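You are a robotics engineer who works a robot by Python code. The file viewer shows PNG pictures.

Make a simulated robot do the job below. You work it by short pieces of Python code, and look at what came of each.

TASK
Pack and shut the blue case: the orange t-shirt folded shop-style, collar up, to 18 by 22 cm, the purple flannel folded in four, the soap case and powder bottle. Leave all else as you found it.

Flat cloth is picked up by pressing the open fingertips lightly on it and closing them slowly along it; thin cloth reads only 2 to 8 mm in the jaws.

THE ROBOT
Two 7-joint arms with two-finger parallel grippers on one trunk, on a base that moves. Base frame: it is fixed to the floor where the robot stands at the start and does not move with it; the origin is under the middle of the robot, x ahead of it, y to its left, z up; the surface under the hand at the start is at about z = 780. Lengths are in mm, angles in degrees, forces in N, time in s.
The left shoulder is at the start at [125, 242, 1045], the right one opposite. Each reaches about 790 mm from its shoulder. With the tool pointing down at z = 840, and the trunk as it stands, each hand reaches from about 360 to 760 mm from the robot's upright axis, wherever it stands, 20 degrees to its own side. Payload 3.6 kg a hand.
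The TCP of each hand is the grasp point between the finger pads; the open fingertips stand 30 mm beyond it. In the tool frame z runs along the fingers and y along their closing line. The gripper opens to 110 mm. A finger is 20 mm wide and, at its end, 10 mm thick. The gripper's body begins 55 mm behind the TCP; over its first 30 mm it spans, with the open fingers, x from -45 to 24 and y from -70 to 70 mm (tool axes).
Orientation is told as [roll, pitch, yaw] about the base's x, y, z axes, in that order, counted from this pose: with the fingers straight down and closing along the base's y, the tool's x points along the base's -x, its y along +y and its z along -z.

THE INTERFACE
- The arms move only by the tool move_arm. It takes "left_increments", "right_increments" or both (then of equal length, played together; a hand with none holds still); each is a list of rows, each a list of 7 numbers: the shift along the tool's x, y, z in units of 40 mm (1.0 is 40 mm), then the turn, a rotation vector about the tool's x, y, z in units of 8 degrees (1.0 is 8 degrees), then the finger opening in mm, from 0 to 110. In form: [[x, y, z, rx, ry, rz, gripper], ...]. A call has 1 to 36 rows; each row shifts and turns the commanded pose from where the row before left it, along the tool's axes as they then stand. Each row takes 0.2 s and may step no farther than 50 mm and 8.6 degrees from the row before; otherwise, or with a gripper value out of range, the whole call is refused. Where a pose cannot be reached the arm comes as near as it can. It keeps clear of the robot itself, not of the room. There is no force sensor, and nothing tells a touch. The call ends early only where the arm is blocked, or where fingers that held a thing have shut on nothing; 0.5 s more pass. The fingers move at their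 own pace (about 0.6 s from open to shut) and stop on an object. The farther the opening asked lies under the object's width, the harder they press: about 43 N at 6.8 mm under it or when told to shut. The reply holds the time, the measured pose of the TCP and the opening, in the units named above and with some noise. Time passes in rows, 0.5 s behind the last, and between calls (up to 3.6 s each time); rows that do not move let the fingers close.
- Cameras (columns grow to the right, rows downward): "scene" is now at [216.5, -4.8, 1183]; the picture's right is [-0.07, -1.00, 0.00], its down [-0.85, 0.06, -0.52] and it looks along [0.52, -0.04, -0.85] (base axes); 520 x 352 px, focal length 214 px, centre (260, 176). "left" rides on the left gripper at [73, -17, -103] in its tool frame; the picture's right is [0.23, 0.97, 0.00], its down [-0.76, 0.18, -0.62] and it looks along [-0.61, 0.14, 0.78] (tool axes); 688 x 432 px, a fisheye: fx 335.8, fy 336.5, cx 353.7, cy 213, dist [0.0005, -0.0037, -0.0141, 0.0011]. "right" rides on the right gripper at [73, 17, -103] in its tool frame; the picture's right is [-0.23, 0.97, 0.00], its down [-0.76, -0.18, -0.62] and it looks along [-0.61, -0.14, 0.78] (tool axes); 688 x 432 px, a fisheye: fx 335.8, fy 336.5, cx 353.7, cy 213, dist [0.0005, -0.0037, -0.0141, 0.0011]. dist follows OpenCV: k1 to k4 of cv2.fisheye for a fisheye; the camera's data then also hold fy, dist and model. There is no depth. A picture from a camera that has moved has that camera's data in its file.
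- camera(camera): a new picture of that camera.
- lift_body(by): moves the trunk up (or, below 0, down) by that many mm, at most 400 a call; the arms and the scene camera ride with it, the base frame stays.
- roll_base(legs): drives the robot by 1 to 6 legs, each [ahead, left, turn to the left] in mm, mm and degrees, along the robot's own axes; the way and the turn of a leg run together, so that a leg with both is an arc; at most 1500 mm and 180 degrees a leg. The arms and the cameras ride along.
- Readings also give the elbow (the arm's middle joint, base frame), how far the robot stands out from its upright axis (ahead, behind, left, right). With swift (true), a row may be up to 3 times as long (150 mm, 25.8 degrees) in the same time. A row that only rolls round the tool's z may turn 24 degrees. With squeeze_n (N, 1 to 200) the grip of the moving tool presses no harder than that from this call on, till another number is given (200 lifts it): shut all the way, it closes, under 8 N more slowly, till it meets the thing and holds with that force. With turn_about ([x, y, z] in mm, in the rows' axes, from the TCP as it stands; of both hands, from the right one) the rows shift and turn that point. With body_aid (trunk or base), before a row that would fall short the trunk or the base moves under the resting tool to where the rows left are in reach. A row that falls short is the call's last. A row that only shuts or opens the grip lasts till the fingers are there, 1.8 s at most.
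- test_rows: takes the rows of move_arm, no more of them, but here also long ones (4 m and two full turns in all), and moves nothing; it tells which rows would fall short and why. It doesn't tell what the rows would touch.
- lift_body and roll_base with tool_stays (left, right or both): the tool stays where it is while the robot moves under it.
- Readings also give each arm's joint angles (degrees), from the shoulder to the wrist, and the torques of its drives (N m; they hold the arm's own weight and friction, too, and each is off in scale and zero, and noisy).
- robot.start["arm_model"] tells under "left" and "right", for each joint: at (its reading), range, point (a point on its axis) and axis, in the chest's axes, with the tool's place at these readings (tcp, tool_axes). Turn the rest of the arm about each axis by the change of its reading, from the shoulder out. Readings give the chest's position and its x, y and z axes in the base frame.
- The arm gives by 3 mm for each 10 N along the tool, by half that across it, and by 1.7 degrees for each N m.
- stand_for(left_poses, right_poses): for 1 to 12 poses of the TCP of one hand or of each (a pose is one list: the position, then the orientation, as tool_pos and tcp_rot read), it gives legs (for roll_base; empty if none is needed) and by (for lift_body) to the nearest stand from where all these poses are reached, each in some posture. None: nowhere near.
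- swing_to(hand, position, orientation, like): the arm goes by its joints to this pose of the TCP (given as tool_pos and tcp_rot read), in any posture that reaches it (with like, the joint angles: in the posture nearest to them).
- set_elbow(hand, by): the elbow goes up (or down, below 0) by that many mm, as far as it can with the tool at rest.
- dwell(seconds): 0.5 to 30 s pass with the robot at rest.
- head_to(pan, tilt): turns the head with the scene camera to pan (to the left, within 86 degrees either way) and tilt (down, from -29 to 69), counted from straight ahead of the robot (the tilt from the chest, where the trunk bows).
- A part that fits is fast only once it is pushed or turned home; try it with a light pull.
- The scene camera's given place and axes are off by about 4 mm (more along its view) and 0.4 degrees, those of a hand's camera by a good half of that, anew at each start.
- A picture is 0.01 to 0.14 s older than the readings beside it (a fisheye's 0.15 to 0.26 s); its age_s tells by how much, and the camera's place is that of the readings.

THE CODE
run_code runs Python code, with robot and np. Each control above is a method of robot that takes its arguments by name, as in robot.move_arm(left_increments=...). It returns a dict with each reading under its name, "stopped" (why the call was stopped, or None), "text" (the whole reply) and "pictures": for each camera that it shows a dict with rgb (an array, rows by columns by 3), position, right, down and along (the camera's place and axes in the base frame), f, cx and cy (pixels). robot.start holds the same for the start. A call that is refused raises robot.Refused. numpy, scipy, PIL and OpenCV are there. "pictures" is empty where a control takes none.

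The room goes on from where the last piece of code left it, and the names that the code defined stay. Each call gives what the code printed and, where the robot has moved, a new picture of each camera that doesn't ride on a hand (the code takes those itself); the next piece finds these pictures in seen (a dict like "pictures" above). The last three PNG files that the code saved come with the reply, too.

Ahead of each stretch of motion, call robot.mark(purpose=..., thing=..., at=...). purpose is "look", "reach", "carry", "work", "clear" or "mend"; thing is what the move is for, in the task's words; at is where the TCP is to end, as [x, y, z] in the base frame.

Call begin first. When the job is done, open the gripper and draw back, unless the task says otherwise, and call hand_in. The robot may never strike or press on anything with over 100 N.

Request:
begin()

```text
The code runs in /workdir/runs/start0.
clock: 0.0
left_tool_pos: [518.2, 227.3, 923.4]
left_tcp_rot: [0.0, 0.0, 0.4]
left_finger_gap: 110.1
left_joint angles: [112.0, 49.1, -83.4, 108.5, 138.7, -122.5, 102.8]
left_joint torques: [12.74, -1.28, 6.49, -1.3, 0.4, 0.15, -0.05]
left_elbow: [350.2, 459.0, 1066.9]
right_tool_pos: [424.9, -139.5, 938.0]
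right_tcp_rot: [0.2, -0.1, -0.1]
right_finger_gap: 110.1
right_joint angles: [112.7, 40.2, -78.7, 125.8, -120.7, 123.3, -135.7]
right_joint torques: [9.19, 0.01, 4.73, -0.77, 0.06, 0.03, 0.05]
right_elbow: [380.0, -421.0, 1074.9]
trunk travel left (down, up): [-164.0, 599.0]
robot x, y, heading: [-2.6, -0.9, -0.1]
stands out: [580.0, 270.0, 520.0, 490.0]
chest position: [107.0, 0.1, 1050.4]
chest axes: [[0.9552, 0.0, -0.296], [0.0, 1.0, 0.0], [0.296, 0.0, 0.9552]]
head pan, tilt: [-4.0, 58.4]
at 0 s; pictures: scene
```

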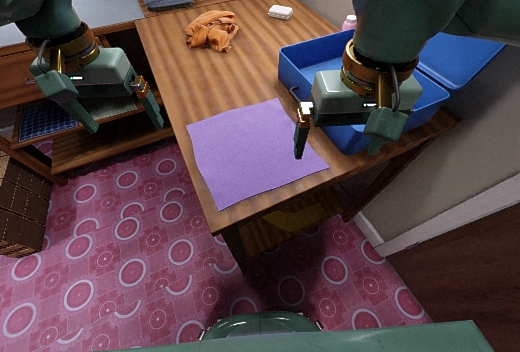

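```python
from PIL import Image
import cv2, json
print(robot.start.keys())
print(robot.start['arm_model'])
def save(p,name,scale=1):
    im=Image.fromarray(p['rgb'])
    if scale!=1: im=im.resize((int(im.width*scale),int(im.height*scale)),Image.LANCZOS)
    im.save(name)
for c in ['scene','left','right']:
    r=robot.camera(camera=c)
    p=r['pictures'][c]
    print({k:v for k,v in p.items() if k!='rgb'})
    save(p,c+'.png',3 if c=='scene' else 2)
```

```text
dict_keys(['stopped', 'text', 'clock', 'left_tool_pos', 'left_tcp_rot', 'left_finger_gap', 'left_joint angles', 'left_joint torques', 'left_elbow', 'right_tool_pos', 'right_tcp_rot', 'right_finger_gap', 'right_joint angles', 'right_joint torques', 'right_elbow', 'trunk travel left (down, up)', 'robot x, y, heading', 'stands out', 'chest position', 'chest axes', 'head pan, tilt', 'pictures', 'arm_model'])
{'left': {'at': [112.04, 49.11, -83.36, 108.46, 138.66, -122.47, 102.8], 'range': [[-66.0, 170.0], [-23.0, 147.0], [-147.0, 147.0], [2.0, 144.0], [-164.0, 164.0], [-164.0, 164.0], [-172.0, 172.0]], 'point': [[19.2, 173.6, 0.1], [19.2, 241.7, 0.1], [76.0, 312.4, 23.1], [227.5, 458.6, 88.2], [289.6, 394.6, 125.5], [373.2, 226.9, 182.6], [389.5, 227.0, 130.0]], 'axis': [[0.0, -1.0, 0.0], [-0.3759, 0.0, 0.9267], [-0.6066, -0.756, -0.246], [0.4543, -0.0756, -0.8876], [-0.4268, 0.8561, -0.2914], [-0.9561, 0.185, 0.2273], [-0.2962, -0.0005, 0.9551]], 'slides': [False, False, False, False, False, False, False], 'tcp': [429.4, 227.0, 1.1], 'tool_axes': [[-0.9551, -0.0078, -0.2961], [-0.0076, 1.0, -0.0018], [0.2962, 0.0005, -0.9551]]}, 'right': {'at': [112.67, 40.2, -78.71, 125.8, -120.74, 123.26, -135.72], 'range': [[-66.0, 170.0], [-23.0, 147.0], [-147.0, 147.0], [2.0, 144.0], [-164.0, 164.0], [-164.0, 164.0], [-172.0, 172.0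]], 'point': [[19.2, -173.7, 0.1], [19.2, -241.7, 0.1], [85.2, -302.2, 27.7], [253.9, -421.3, 104.5], [279.2, -333.0, 134.6], [279.2, -140.1, 168.3], [295.7, -139.9, 115.8]], 'axis': [[0.0, -1.0, 0.0], [0.3861, 0.0, -0.9225], [0.7046, -0.6455, 0.2949], [-0.4952, -0.1495, 0.8558], [0.0001, 0.9851, 0.1722], [-0.4274, 0.6224, -0.6557], [0.2987, 0.0033, -0.9543]], 'slides': [False, False, False, False, False, False, False], 'tcp': [336.0, -139.5, -13.0], 'tool_axes': [[-0.9543, 0.0014, -0.2987], [0.0003, 1.0, 0.0036], [0.2987, 0.0033, -0.9543]]}}
{'position': array([ 216.5,   -4.8, 1183. ]), 'right': array([-7.020e-02, -9.975e-01,  1.000e-04]), 'down': array([-0.8504,  0.0598, -0.5227]), 'along': array([ 0.5214, -0.0368, -0.8525]), 'f': 213.5, 'cx': 260.0, 'cy': 176.0, 'age_s': 0.131}
{'position': array([ 445.4,  209.2, 1026.8]), 'right': array([-2.341e-01,  9.722e-01,  5.000e-04]), 'down': array([0.761 , 0.1829, 0.6224]), 'along': array([ 0.6051,  0.1461, -0.7827]), 'f': 335.8, 'cx': 353.7, 'cy': 213.0, 'fy': 336.5, 'dist': array([ 0.0005, -0.0037, -0.0141,  0.0011]), 'model': 'fisheye', 'age_s': 0.213}
{'position': array([ 352.3, -122. , 1040.3]), 'right': array([0.2292, 0.9734, 0.0032]), 'down': array([ 0.7603, -0.1812,  0.6238]), 'along': array([ 0.6077, -0.1405, -0.7816]), 'f': 335.8, 'cx': 353.7, 'cy': 213.0, 'fy': 336.5, 'dist': array([ 0.0005, -0.0037, -0.0141,  0.0011]), 'model': 'fisheye', 'age_s': 0.166}
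at 0 s; pictures: scene.png, left.png, right.png
```

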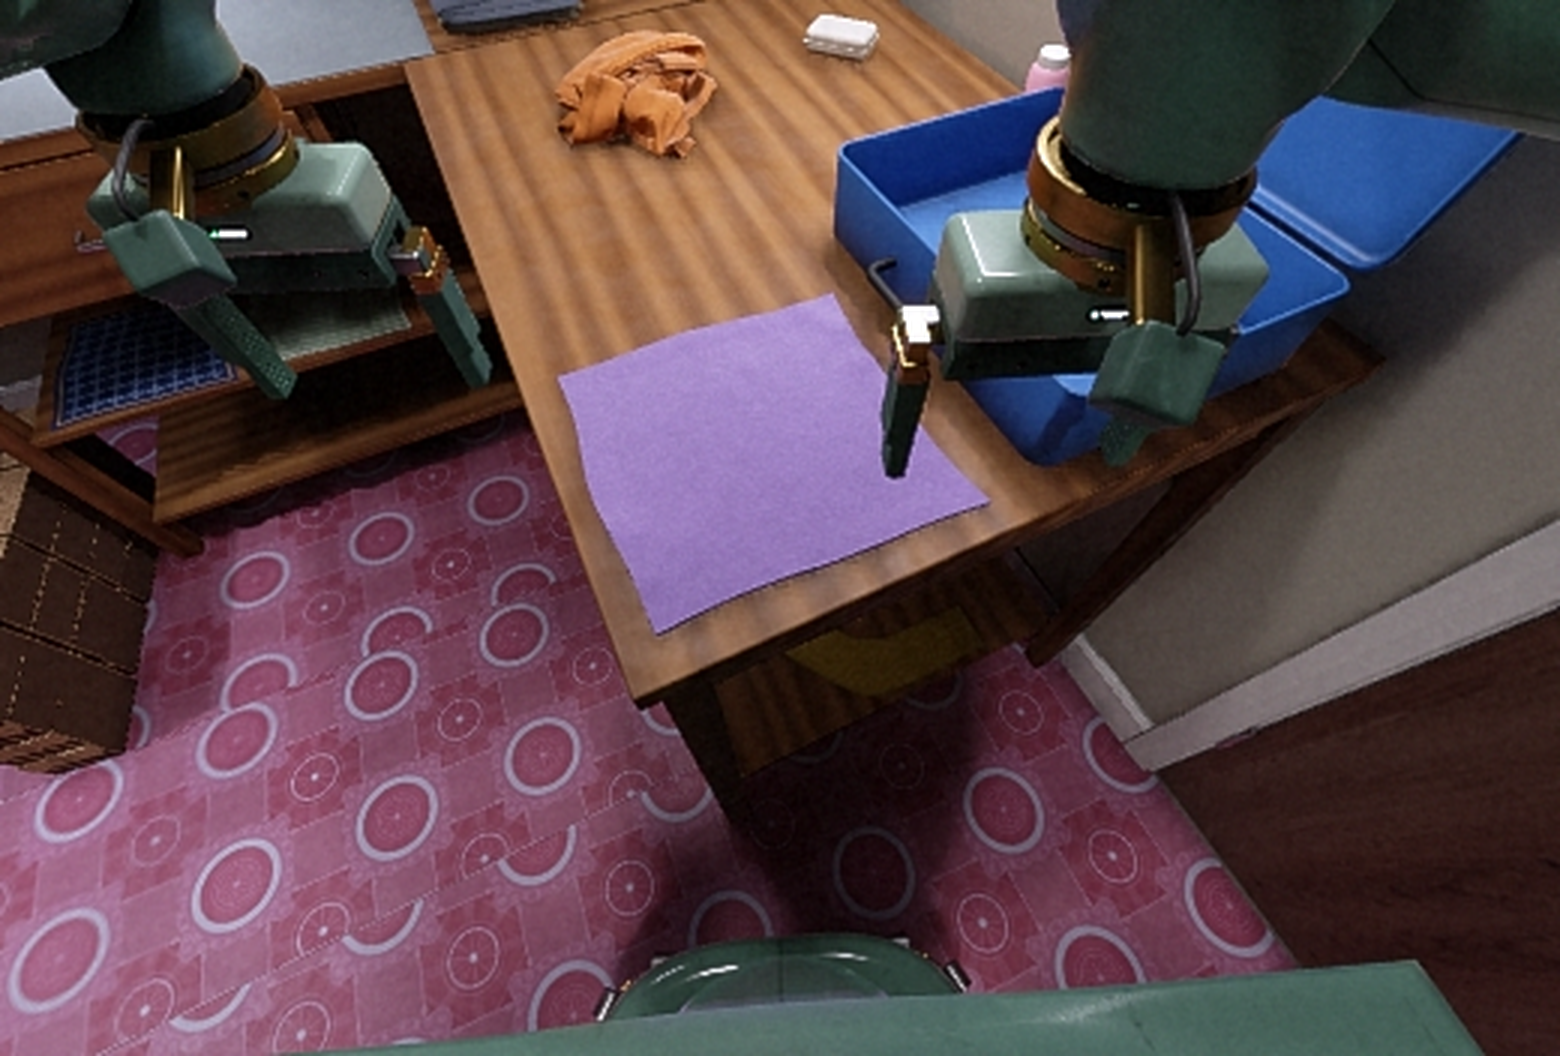

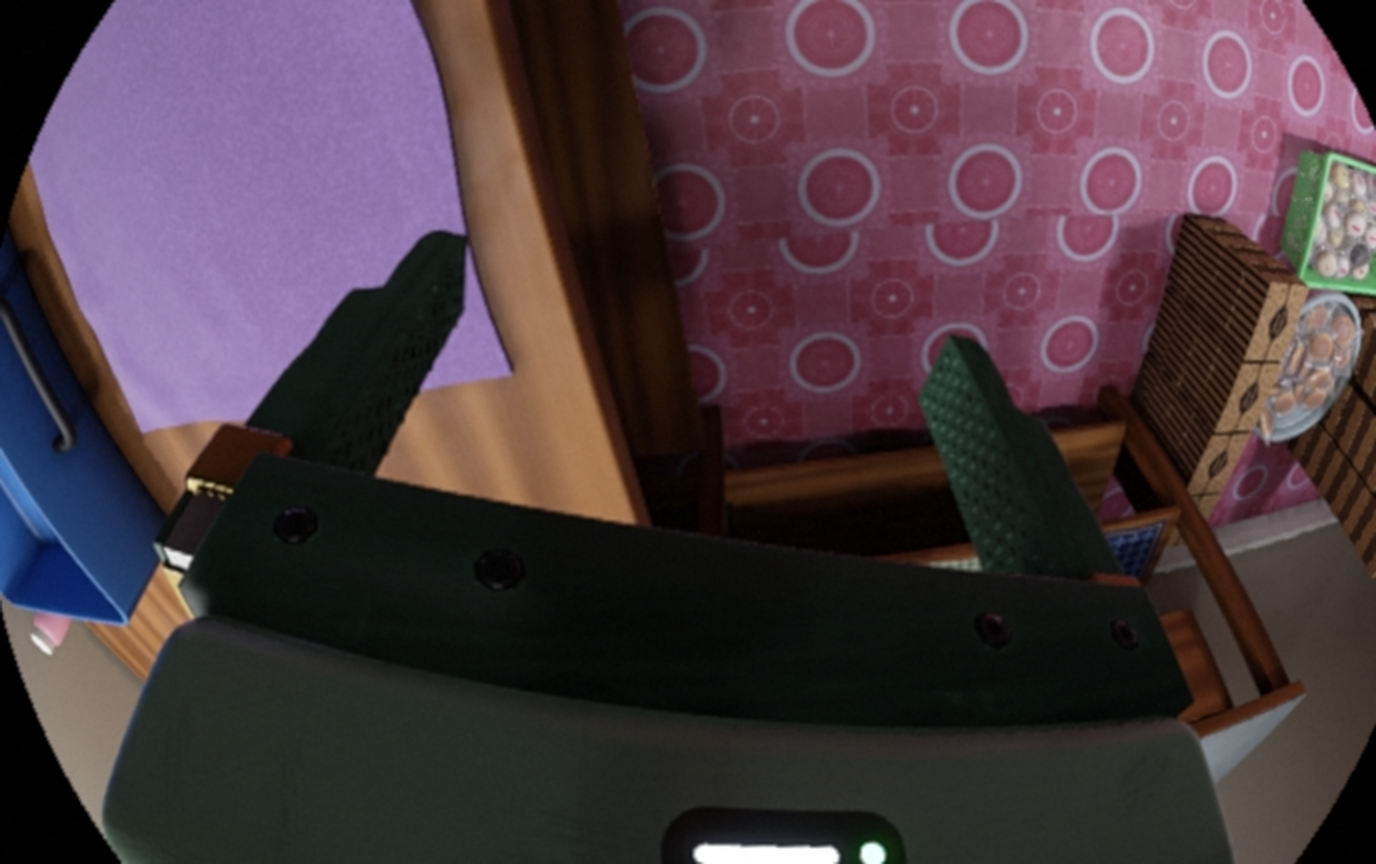

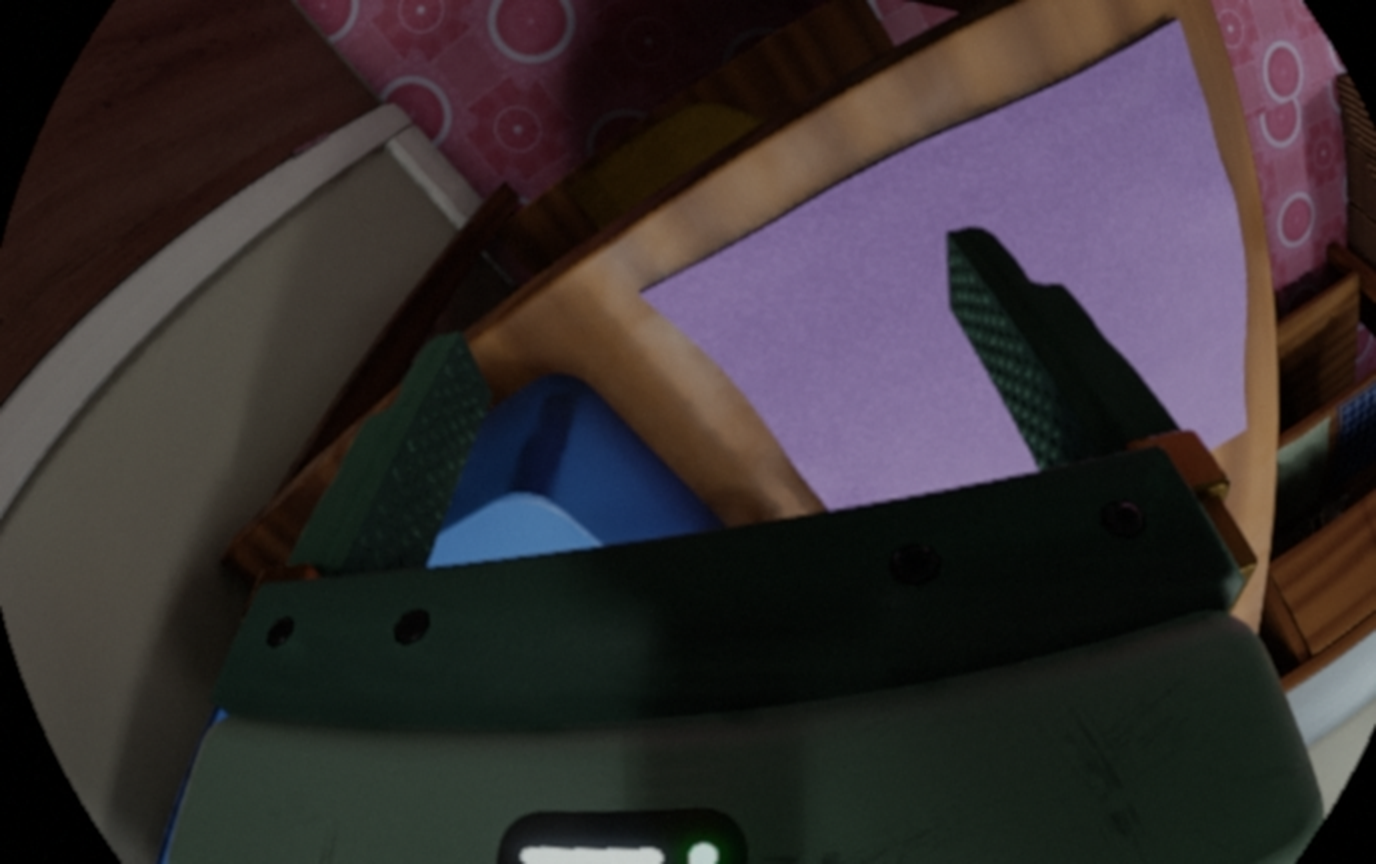

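```python
from scipy.spatial.transform import Rotation as Rot
def ray(p,u,v):
    x=(u-p['cx'])/p['f']; y=(v-p['cy'])/p.get('fy',p['f'])
    if p.get('model')=='fisheye':
        td=np.hypot(x,y); k=p['dist']; t=td
        for _ in range(20):
            t=t-(t*(1+k[0]*t**2+k[1]*t**4+k[2]*t**6+k[3]*t**8)-td)/(1+3*k[0]*t**2+5*k[1]*t**4+7*k[2]*t**6+9*k[3]*t**8)
        s=np.sin(t)/max(td,1e-9); d=x*s*p['right']+y*s*p['down']+np.cos(t)*p['along']
    else: d=x*p['right']+y*p['down']+p['along']
    return d/np.linalg.norm(d)
def hit(p,u,v,z=780):
    d=ray(p,u,v); return p['position']+d*(z-p['position'][2])/d[2]
def proj(p,P):
    P=np.asarray(P,float); d=P-p['position']
    x=d@p['right']; y=d@p['down']; z=d@p['along']
    if p.get('model')=='fisheye':
        r=np.hypot(x,y); t=np.arctan2(r,z); k=p['dist']
        td=t*(1+k[0]*t**2+k[1]*t**4+k[2]*t**6+k[3]*t**8); s=td/np.maximum(r,1e-9)
        u=p['cx']+p['f']*x*s; v=p['cy']+p['fy']*y*s
        bad=t>1.4
    else:
        u=p['cx']+p['f']*x/np.maximum(z,1e-6); v=p['cy']+p['f']*y/np.maximum(z,1e-6); bad=z<=0
    u=np.where(bad,-1000,u); v=np.where(bad,-1000,v)
    return np.stack([u,v],-1)
def tri(obs):
    A=np.zeros((3,3)); b=np.zeros(3)
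    for p,u,v in obs:
        d=ray(p,u,v); M=np.eye(3)-np.outer(d,d); A+=M; b+=M@p['position']
    X=np.linalg.solve(A,b)
    return X,[round(float(np.linalg.norm(np.cross(X-p['position'],ray(p,u,v)))),1) for p,u,v in obs]
def cam(c): return robot.camera(camera=c)['pictures'][c]
def camavg(c,n=4):
    ps=[cam(c) for _ in range(n)]
    p=dict(ps[-1]); p['rgb']=np.mean([q['rgb'].astype(float) for q in ps],0).astype(np.uint8); return p
P={}
P['s0']=camavg('scene'); P['l0']=cam('left'); P['r0']=cam('right')
robot.mark(purpose='look',thing='table, blue case and the things to pack',at=[518,227,923])
r=robot.head_to(pan=-12,tilt=28); P['s1']=camavg('scene'); save(P['s1'],'a.png',3)
r=robot.head_to(pan=45,tilt=35); P['s2']=camavg('scene'); save(P['s2'],'b.png',3)
print(r['text'])
```

```text
clock: 3.0
left_tool_pos: [518.4, 227.5, 923.2]
left_tcp_rot: [0.0, 0.1, 0.4]
left_finger_gap: 110.1
left_joint angles: [112.0, 49.1, -83.4, 108.4, 138.7, -122.5, 102.7]
left_joint torques: [12.64, -1.15, 6.51, -1.36, 0.42, 0.17, -0.07]
left_elbow: [350.2, 459.0, 1066.9]
right_tool_pos: [425.1, -139.4, 937.8]
right_tcp_rot: [0.2, -0.1, -0.1]
right_finger_gap: 110.1
right_joint angles: [112.7, 40.2, -78.8, 125.7, -120.7, 123.2, -135.8]
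right_joint torques: [8.96, -0.17, 4.62, -0.57, -0.02, -0.03, 0.05]
right_elbow: [380.8, -420.9, 1075.1]
trunk travel left (down, up): [-164.0, 599.0]
robot x, y, heading: [-2.6, -0.9, -0.1]
stands out: [580.0, 270.0, 520.0, 490.0]
chest position: [107.0, 0.1, 1050.4]
chest axes: [[0.9552, 0.0, -0.296], [0.0, 1.0, 0.0], [0.296, 0.0, 0.9552]]
head pan, tilt: [45.0, 35.1]
at 3 s; pictures: scene, a.png, b.png
```

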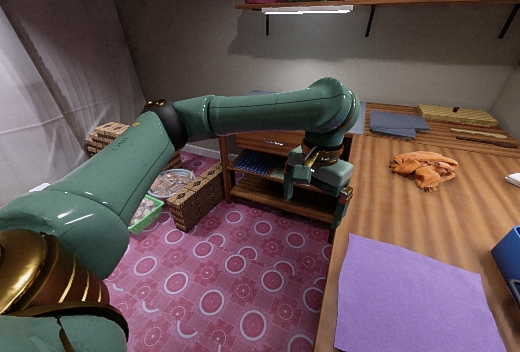

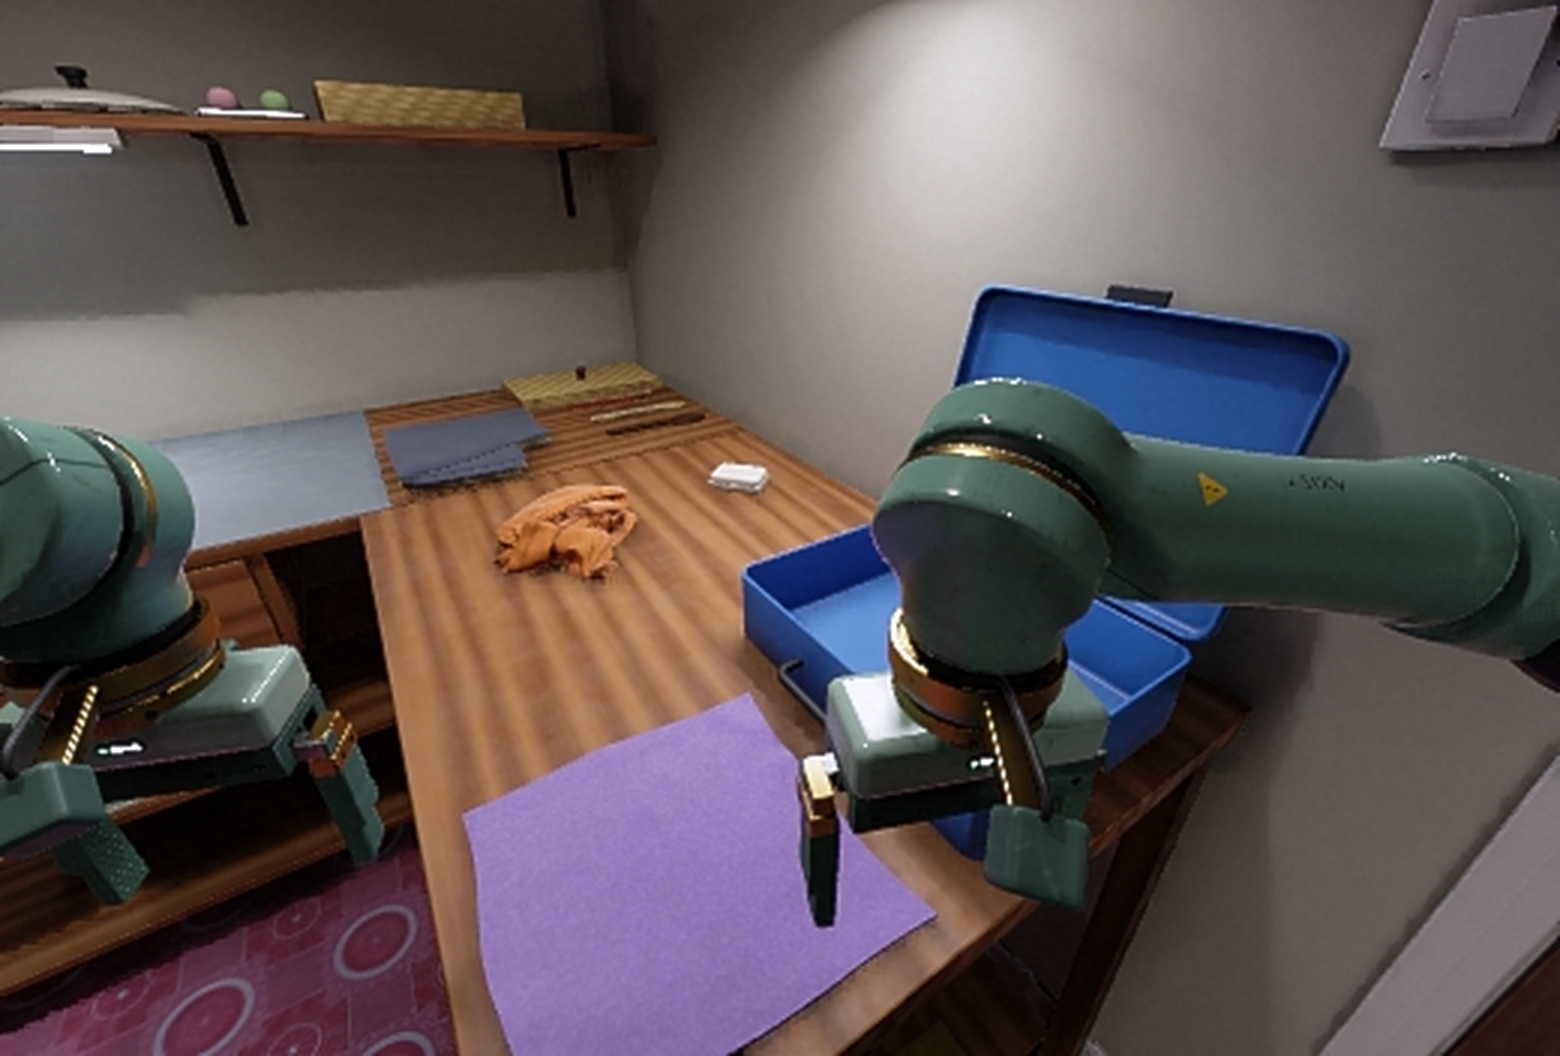

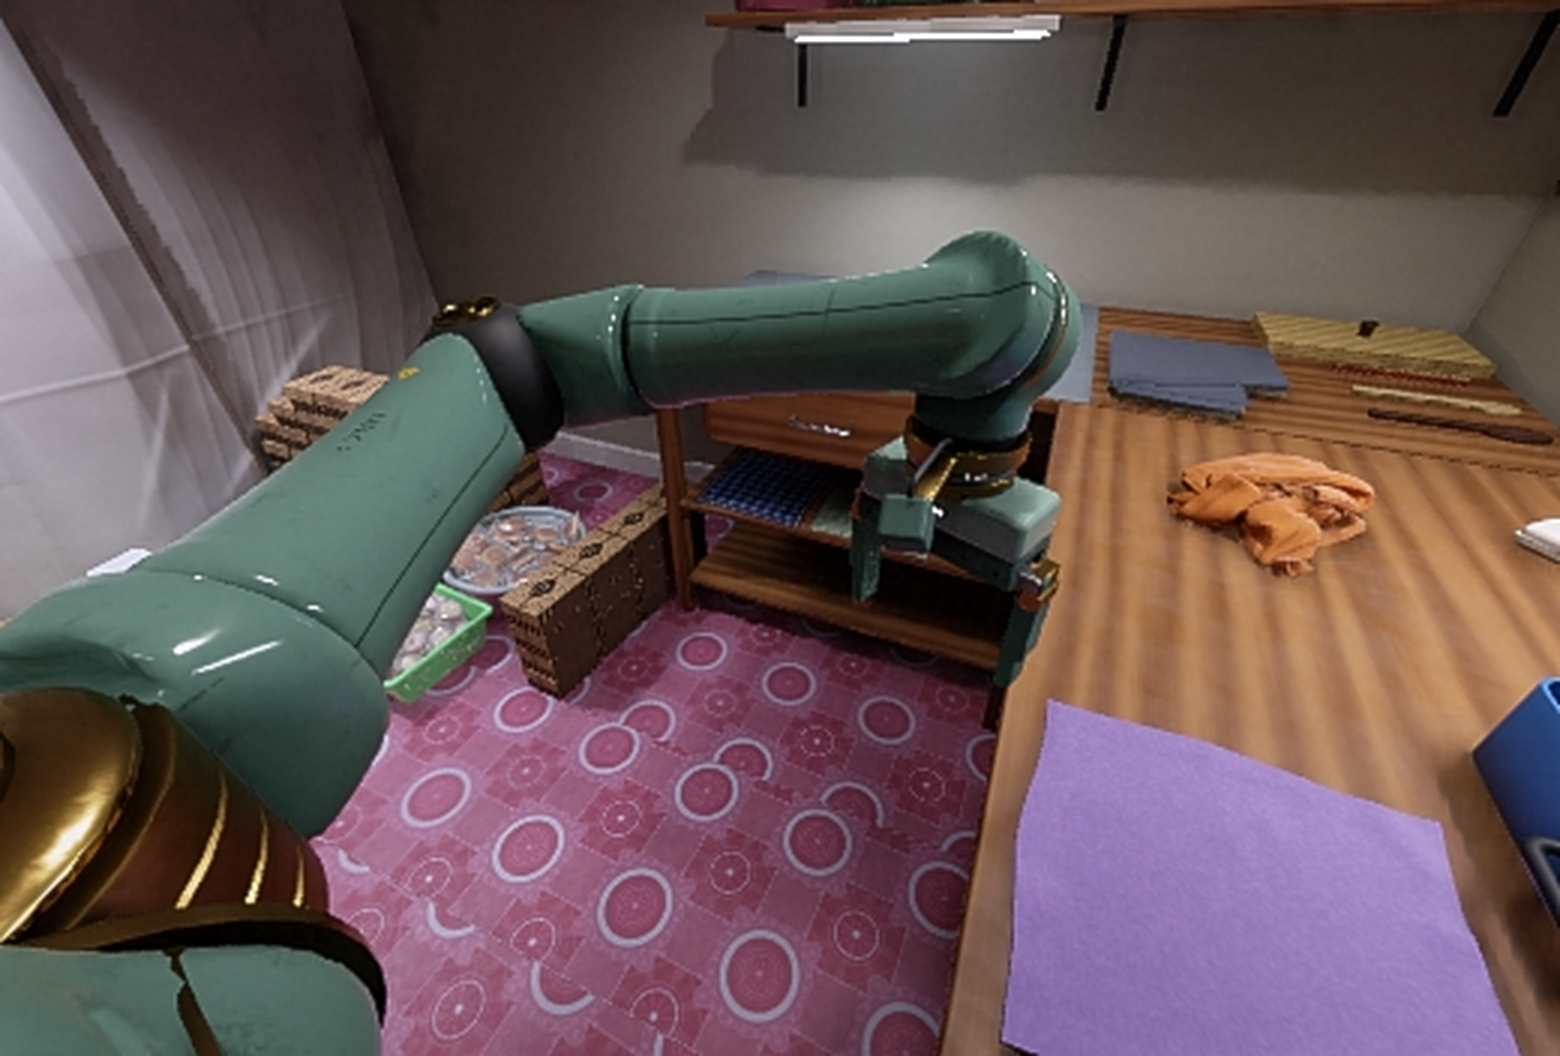

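```python
s0=P['s0'];s1=P['s1'];s2=P['s2']
def h3(p,u,v,z=780,s=3): return np.round(hit(p,(u+.5)/s-.5,(v+.5)/s-.5,z),0)
print('table corners',h3(s0,637,699),h3(s0,1385,358),h3(s0,405,63),h3(s1,360,517),h3(s1,740,432),h3(s1,1250,712))
print('flannel',[h3(s0,*q) for q in [(657,632),(990,502),(833,294),(559,377)]])
print('tri')
def t3(*o): return tri([(p,(u+.5)/s-.5,(v+.5)/s-.5) for p,u,v,s in o])
print(t3((s0,657,632,3),(P['r0'],1180,18,2)))
print(t3((s0,990,502,3),(P['r0'],640,291,2)))
print(t3((s0,559,377,3),(P['l0'],513,373,2)))
print(t3((s0,833,294,3),(P['l0'],143,433,2)))
print('case',t3((s0,840,148,3),(P['l0'],125,622,2)),h3(s0,836,235), h3(s0,1045,466))
print('soap',h3(s0,842,45,790),'shirt',h3(s0,635,100,790))
print('bottle',t3((s0,1053,50,3),(P['l0'],42,643,2)))
print('floor',h3(s2,686,607,0),h3(s2,995,730,0),h3(s2,557,695,0),h3(s2,410,700,0),h3(s2,490,640,0),h3(s0,745,835,0),h3(s0,1035,665,0),h3(s0,1160,768,0),h3(s0,1290,960,0))
```

```text
table corners [343.  78. 780.] [ 602. -566.  780.] [1225.  426.  780.] [1227.  429.  780.] [1487. -199.  780.] [ 595. -558.  780.]
flannel [array([388.,  67., 780.]), array([ 476., -182.,  780.]), array([721., -90., 780.]), array([630., 158., 780.])]
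tri
(array([381.34804176,  63.96819048, 797.86908764]), [1.1, 1.1])
(array([ 471.57277255, -178.79026098,  786.77983207]), [0.1, 0.1])
(array([632.05411226, 160.20611637, 775.67084635]), [1.8, 1.8])
(array([721.49143712, -90.00174005, 781.66035602]), [1.4, 1.4])
case (array([ 823.88307934, -102.11022372,  862.99547386]), [2.0, 2.0]) [ 812. -103.  780.] [ 506. -233.  780.]
soap [1211. -157.  790.] shirt [1082.  113.  790.]
bottle (array([1023.8839742 , -366.67274681,  851.98948798]), [0.5, 0.5])
floor [ 975. 1206.    0.] [1215.  377.    0.] [ 559. 1177.    0.] [ 303. 1412.    0.] [ 527. 1471.    0.] [344.  47.   0.] [ 601. -520.    0.] [ 400. -688.    0.] [ 112. -780.    0.]
at 3 s; pictures: none, as the robot has not moved
```

```python
robot.mark(purpose='look',thing='floor on the way to the table front',at=[518,227,923])
r=robot.head_to(pan=86,tilt=62); P['s3']=camavg('scene'); save(P['s3'],'a.png',2)
TA=np.array([343.,78.,0]); th=np.radians(21.6-90)
RT=Rot.from_euler('z',th).as_matrix()
def W(p): return TA+RT@np.asarray(p,float)
def T(p): return RT.T@(np.asarray(p,float)-TA)
def ortho(p,x0,x1,y0,y1,z=780,res=1.0,grid=50,name=None):
    xs=np.arange(x1,x0,-res); ys=np.arange(y1,y0,-res)
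    X,Y=np.meshgrid(xs,ys,indexing='ij')
    Pw=np.stack([X,Y,np.full_like(X,z)],-1)@RT.T+TA
    uv=proj(p,Pw).astype(np.float32)
    im=cv2.remap(p['rgb'],uv[...,0],uv[...,1],cv2.INTER_CUBIC)
    im=np.ascontiguousarray(im)
    if grid:
        ov=im.copy()
        for x in np.arange(np.ceil(x0/grid)*grid,x1,grid):
            i=int(round((x1-x)/res)); cv2.line(ov,(0,i),(im.shape[1],i),(255,255,255),1)
        for y in np.arange(np.ceil(y0/grid)*grid,y1,grid):
            j=int(round((y1-y)/res)); cv2.line(ov,(j,0),(j,im.shape[0]),(255,255,255),1)
        im=cv2.addWeighted(ov,0.25,im,0.75,0)
        for x in np.arange(np.ceil(x0/grid)*grid,x1,grid):
            cv2.putText(im,str(int(x)),(2,int((x1-x)/res)-2),0,0.45,(0,255,255),1)
        for y in np.arange(np.ceil(y0/grid)*grid,y1,grid):
            cv2.putText(im,str(int(y)),(int((y1-y)/res)+2,12),0,0.45,(0,255,255),1)
    if name: Image.fromarray(im).save(name)
    return im
a=ortho(P['s3'],-1300,300,-1000,1100,z=0,res=3,grid=200); b=ortho(s2,-1300,300,-1000,1100,z=0,res=3,grid=200)
Image.fromarray(np.hstack([a,b])).save('b.png')
ortho(s0,-50,750,-50,1100,name='c.png');
```

```text
at 4 s; pictures: scene, a.png, b.png, c.png
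```

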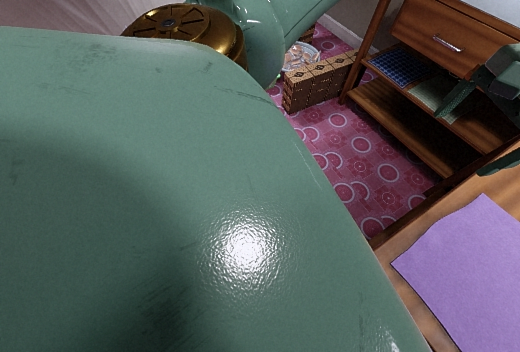

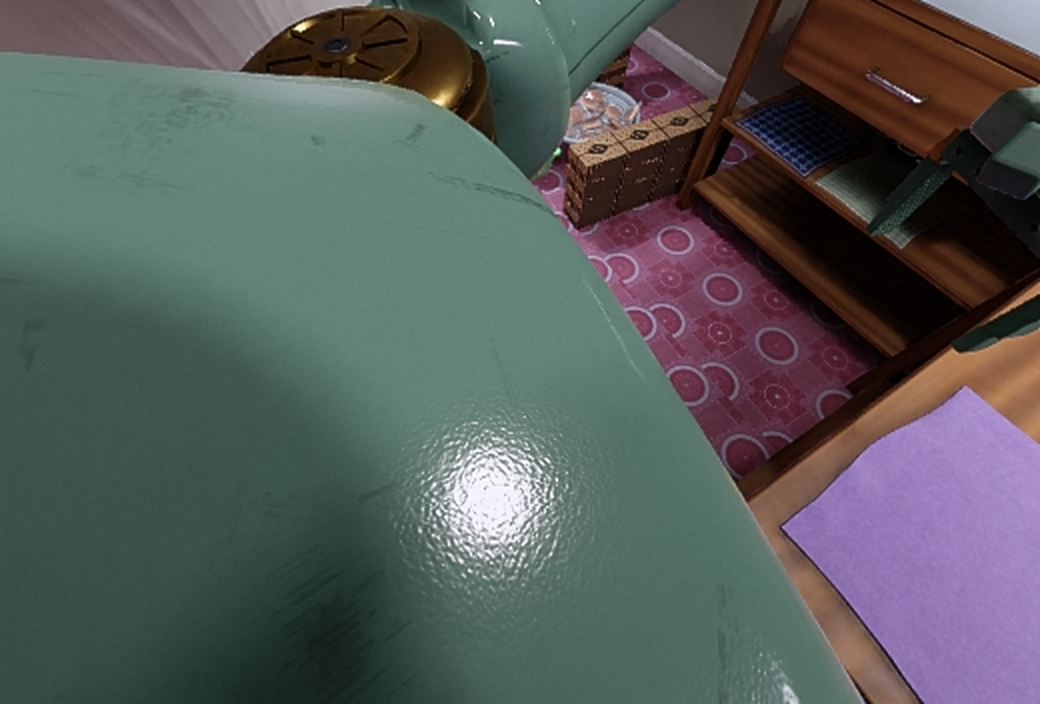

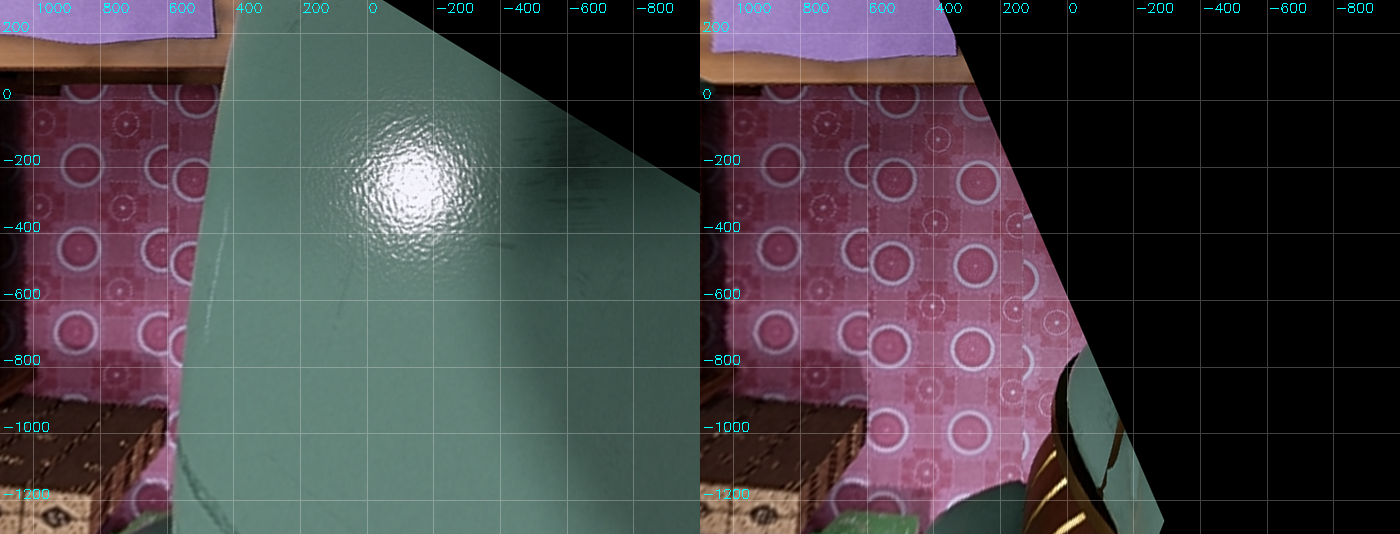

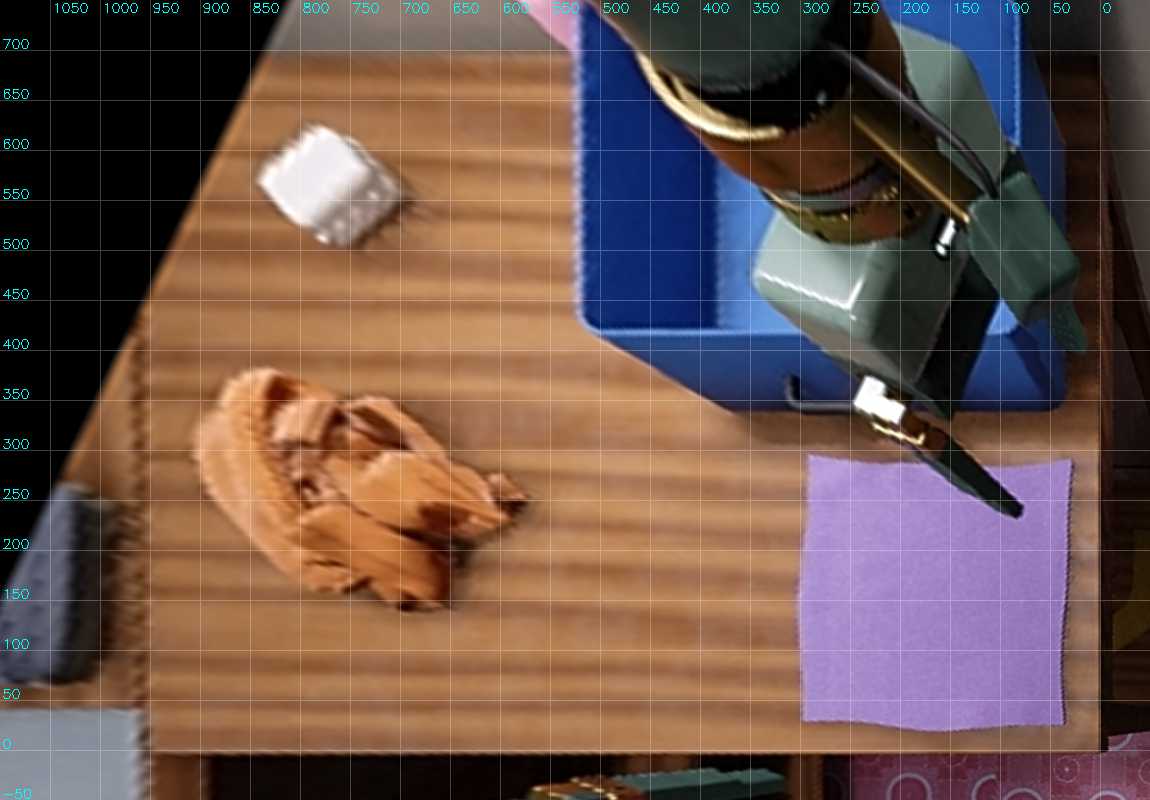

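```python
S={}
def upd(r):
    global S
    S={k:v for k,v in r.items() if k not in('pictures',)}
    if r.get('stopped'): print('STOPPED:',r['stopped'])
    return r
def leg(p0,p1):
    # poses (x,y,heading deg) in base frame -> constant twist
    h=np.radians(p0[2]); d=np.array(p1[:2])-np.array(p0[:2])
    d=np.array([[np.cos(h),np.sin(h)],[-np.sin(h),np.cos(h)]])@d
    a=np.radians(p1[2]-p0[2])
    if abs(a)>1e-4:
        V=np.array([[np.sin(a),-(1-np.cos(a))],[1-np.cos(a),np.sin(a)]])/a
        d=np.linalg.solve(V,d)
    return [float(d[0]),float(d[1]),float(np.degrees(a))]
def bp(x,y,h): w=W([x,y,0]); return [w[0],w[1],np.degrees(th)+h]
upd(r)
p0=S['robot x, y, heading']; p1=bp(-390,-80,25); p2=bp(-350,600,0)
legs=[leg(p0,p1),leg(p1,p2)]; print(legs)
robot.mark(purpose='reach',thing='orange t-shirt',at=list(W([170,830,923])))
upd(robot.head_to(pan=0,tilt=50))
r=upd(robot.roll_base(legs=legs)); print(r['text'])
print(T(list(S['robot x, y, heading'][:2])+[0]))
P['s4']=camavg('scene'); save(P['s4'],'a.png',3)
P['l4']=cam('left');P['r4']=cam('right'); save(P['l4'],'b.png',2); save(P['r4'],'c.png',2)
```

```text
[[-34.957012854458995, 440.4357334200796, -43.300000000000004], [187.7163439128228, 660.4504311262098, -25.0]]
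clock: 12.5
left_tool_pos: [1177.6, 227.3, 923.5]
left_tcp_rot: [0.0, 0.1, -68.1]
left_finger_gap: 110.1
left_joint angles: [112.1, 49.1, -83.4, 108.4, 138.7, -122.5, 102.8]
left_joint torques: [12.59, -1.1, 6.52, -0.94, 0.44, 0.18, 0.01]
left_elbow: [1331.1, 468.1, 1067.0]
right_tool_pos: [802.3, 179.9, 937.8]
right_tcp_rot: [0.1, -0.1, -68.6]
right_finger_gap: 110.1
right_joint angles: [112.7, 40.2, -78.8, 125.7, -120.7, 123.3, -135.8]
right_joint torques: [9.06, 0.31, 4.74, -0.52, 0.02, 0.07, 0.08]
right_elbow: [522.9, 118.1, 1074.9]
trunk travel left (down, up): [-164.0, 599.0]
robot x, y, heading: [774.5, 625.1, -68.6]
stands out: [580.0, 310.0, 520.0, 490.0]
chest position: [815.8, 526.7, 1050.1]
chest axes: [[0.3494, -0.889, -0.2961], [0.9306, 0.366, -0.0009], [0.1091, -0.2753, 0.9552]]
head pan, tilt: [-0.1, 50.0]
[-349.83497095  602.59949643    0.        ]
at 12 s; pictures: scene, a.png, b.png, c.png
```

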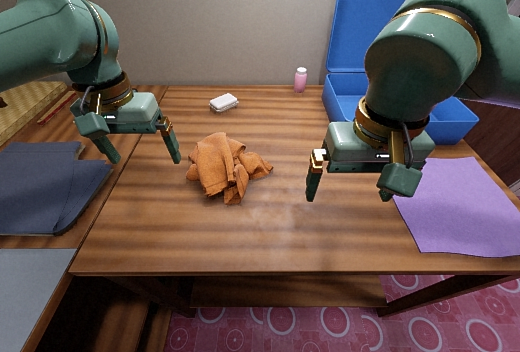

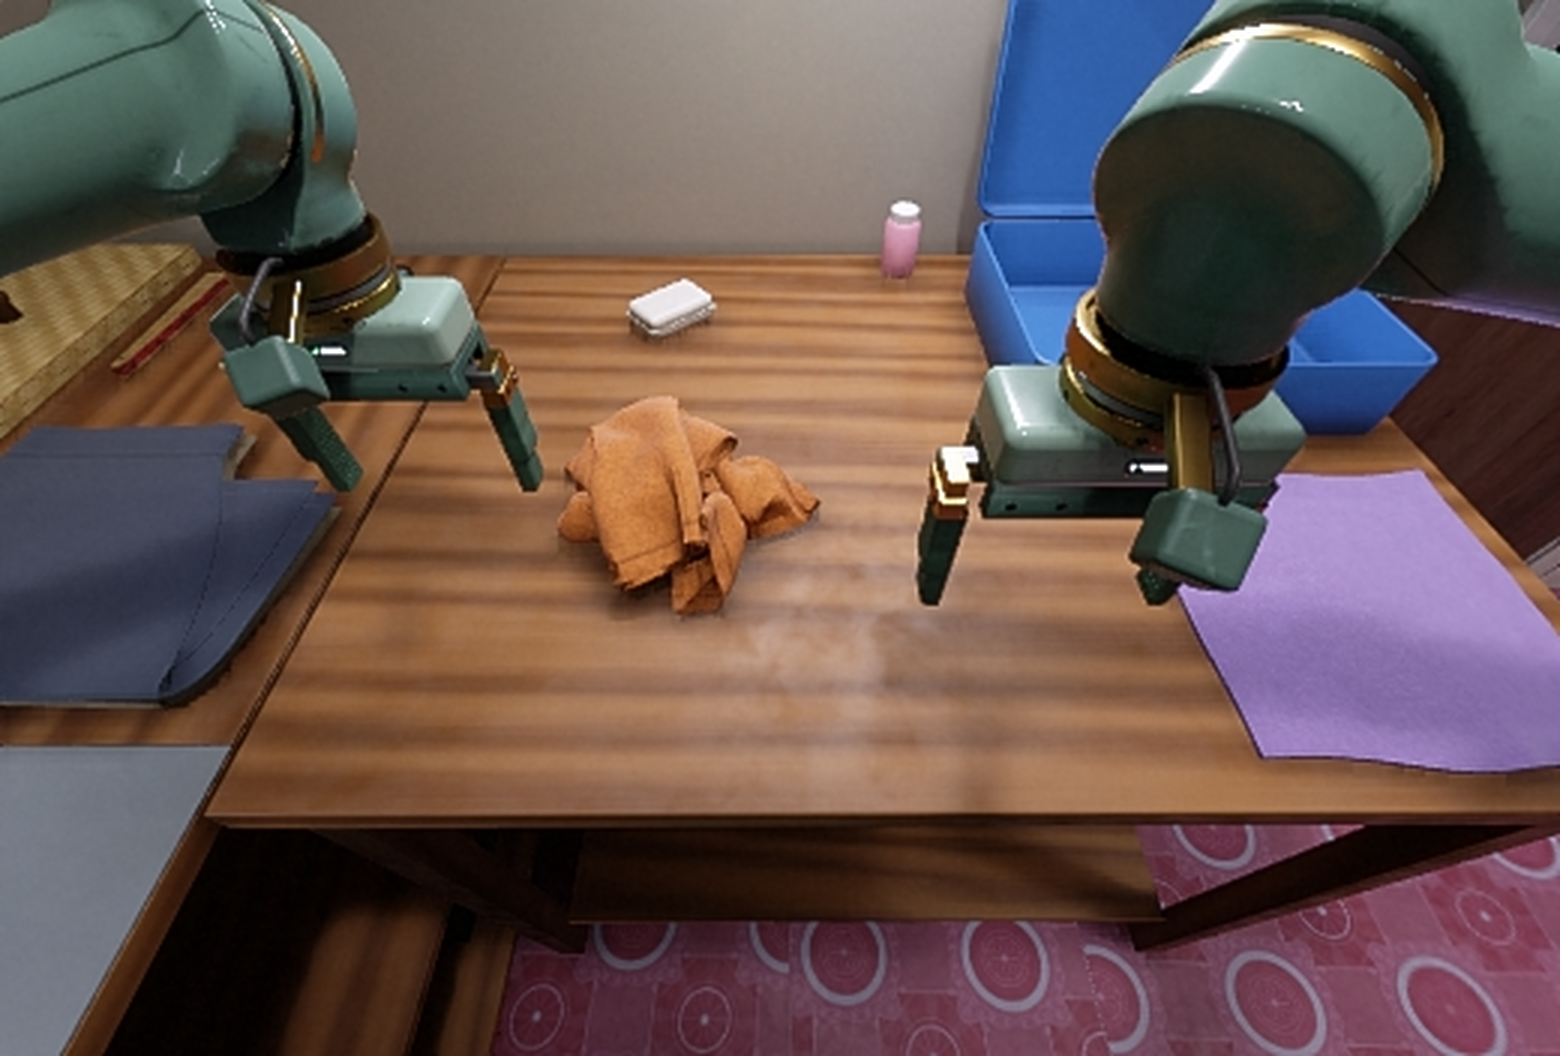

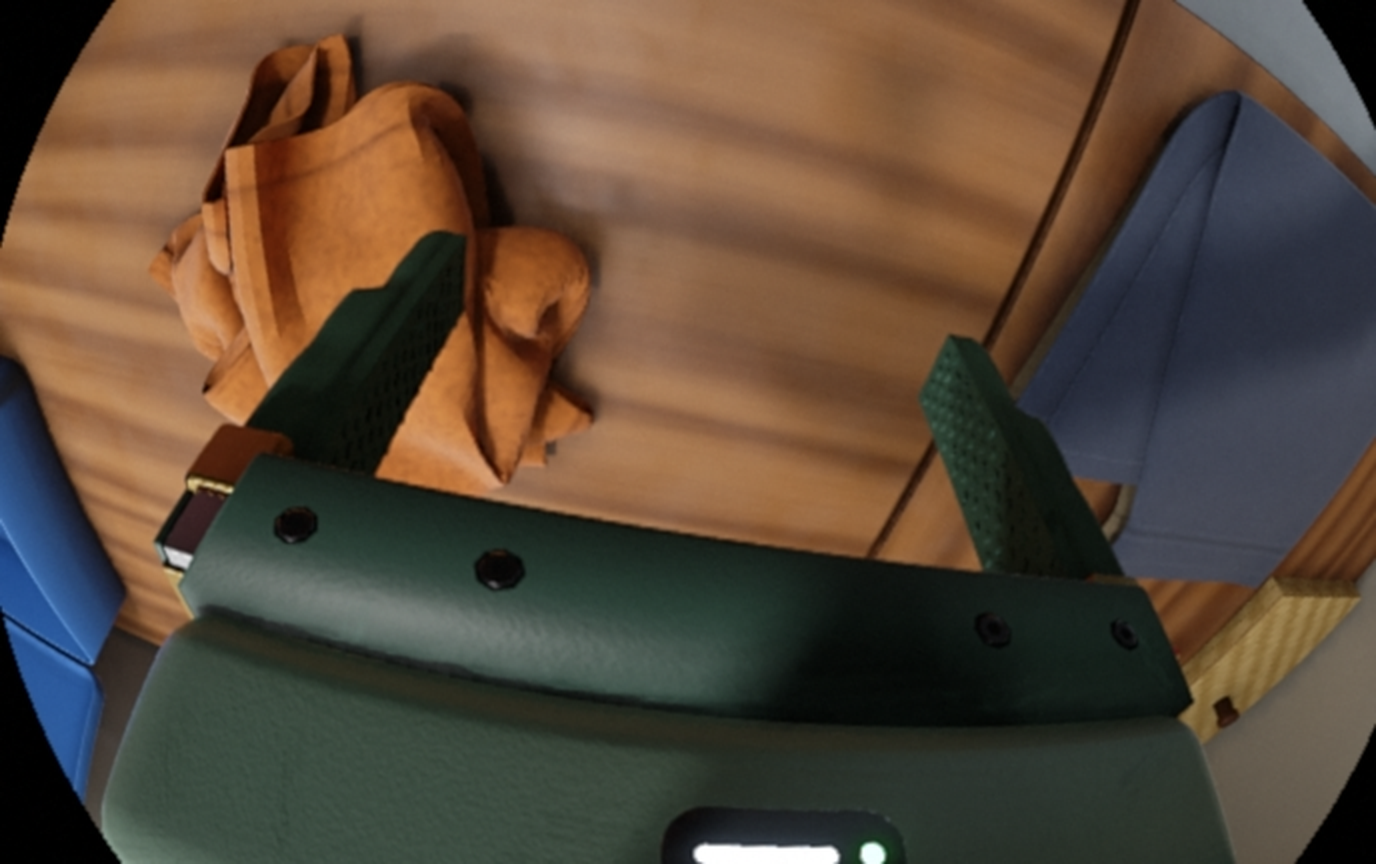

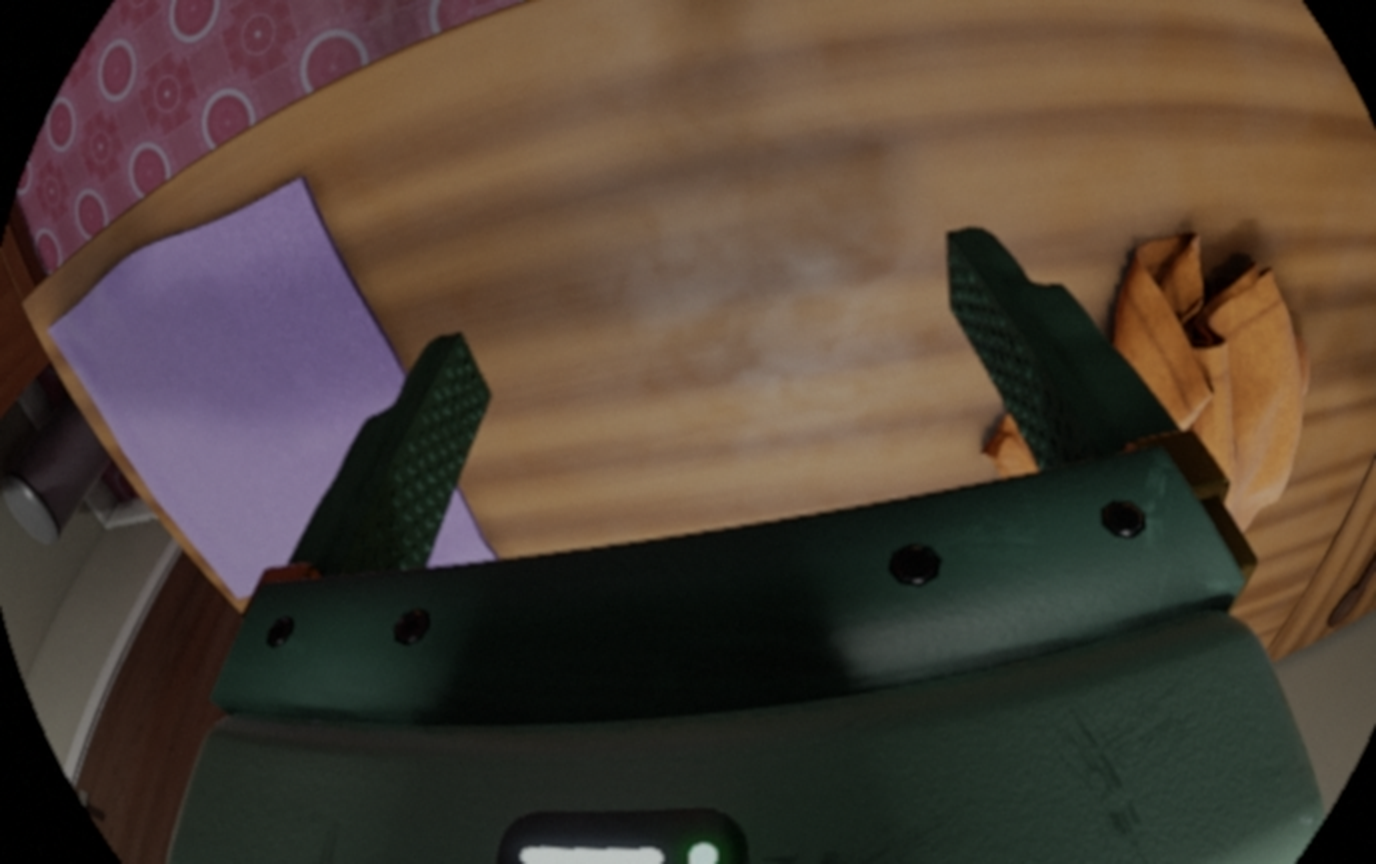

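```python
def crop(p,u0,v0,u1,v1,s,name=None,gain=1.0,ticks=20):
    im=cv2.resize(p['rgb'][v0:v1,u0:u1],None,fx=s,fy=s,interpolation=cv2.INTER_CUBIC)
    im=np.clip(im.astype(float)*gain,0,255).astype(np.uint8)
    if ticks:
        for u in range(int(np.ceil(u0/ticks)*ticks),u1,ticks):
            x=int((u-u0+.5)*s); cv2.line(im,(x,0),(x,8),(0,255,255),1); cv2.putText(im,str(u),(x+2,20),0,0.42,(0,255,255),1)
        for v in range(int(np.ceil(v0/ticks)*ticks),v1,ticks):
            y=int((v-v0+.5)*s); cv2.line(im,(0,y),(8,y),(0,255,255),1); cv2.putText(im,str(v),(10,y+4),0,0.42,(0,255,255),1)
    if name: Image.fromarray(im).save(name)
    return im
P['s4']=camavg('scene',8);P['l4']=camavg('left',6);P['r4']=camavg('right',6)
crop(P['s4'],175,120,285,215,10,'a.png',ticks=10)
crop(P['l4'],60,0,310,260,4,'b.png',1.2)
crop(P['r4'],480,100,670,280,5,'c.png',1.5);
```

```text
at 12 s; pictures: a.png, b.png, c.png
```

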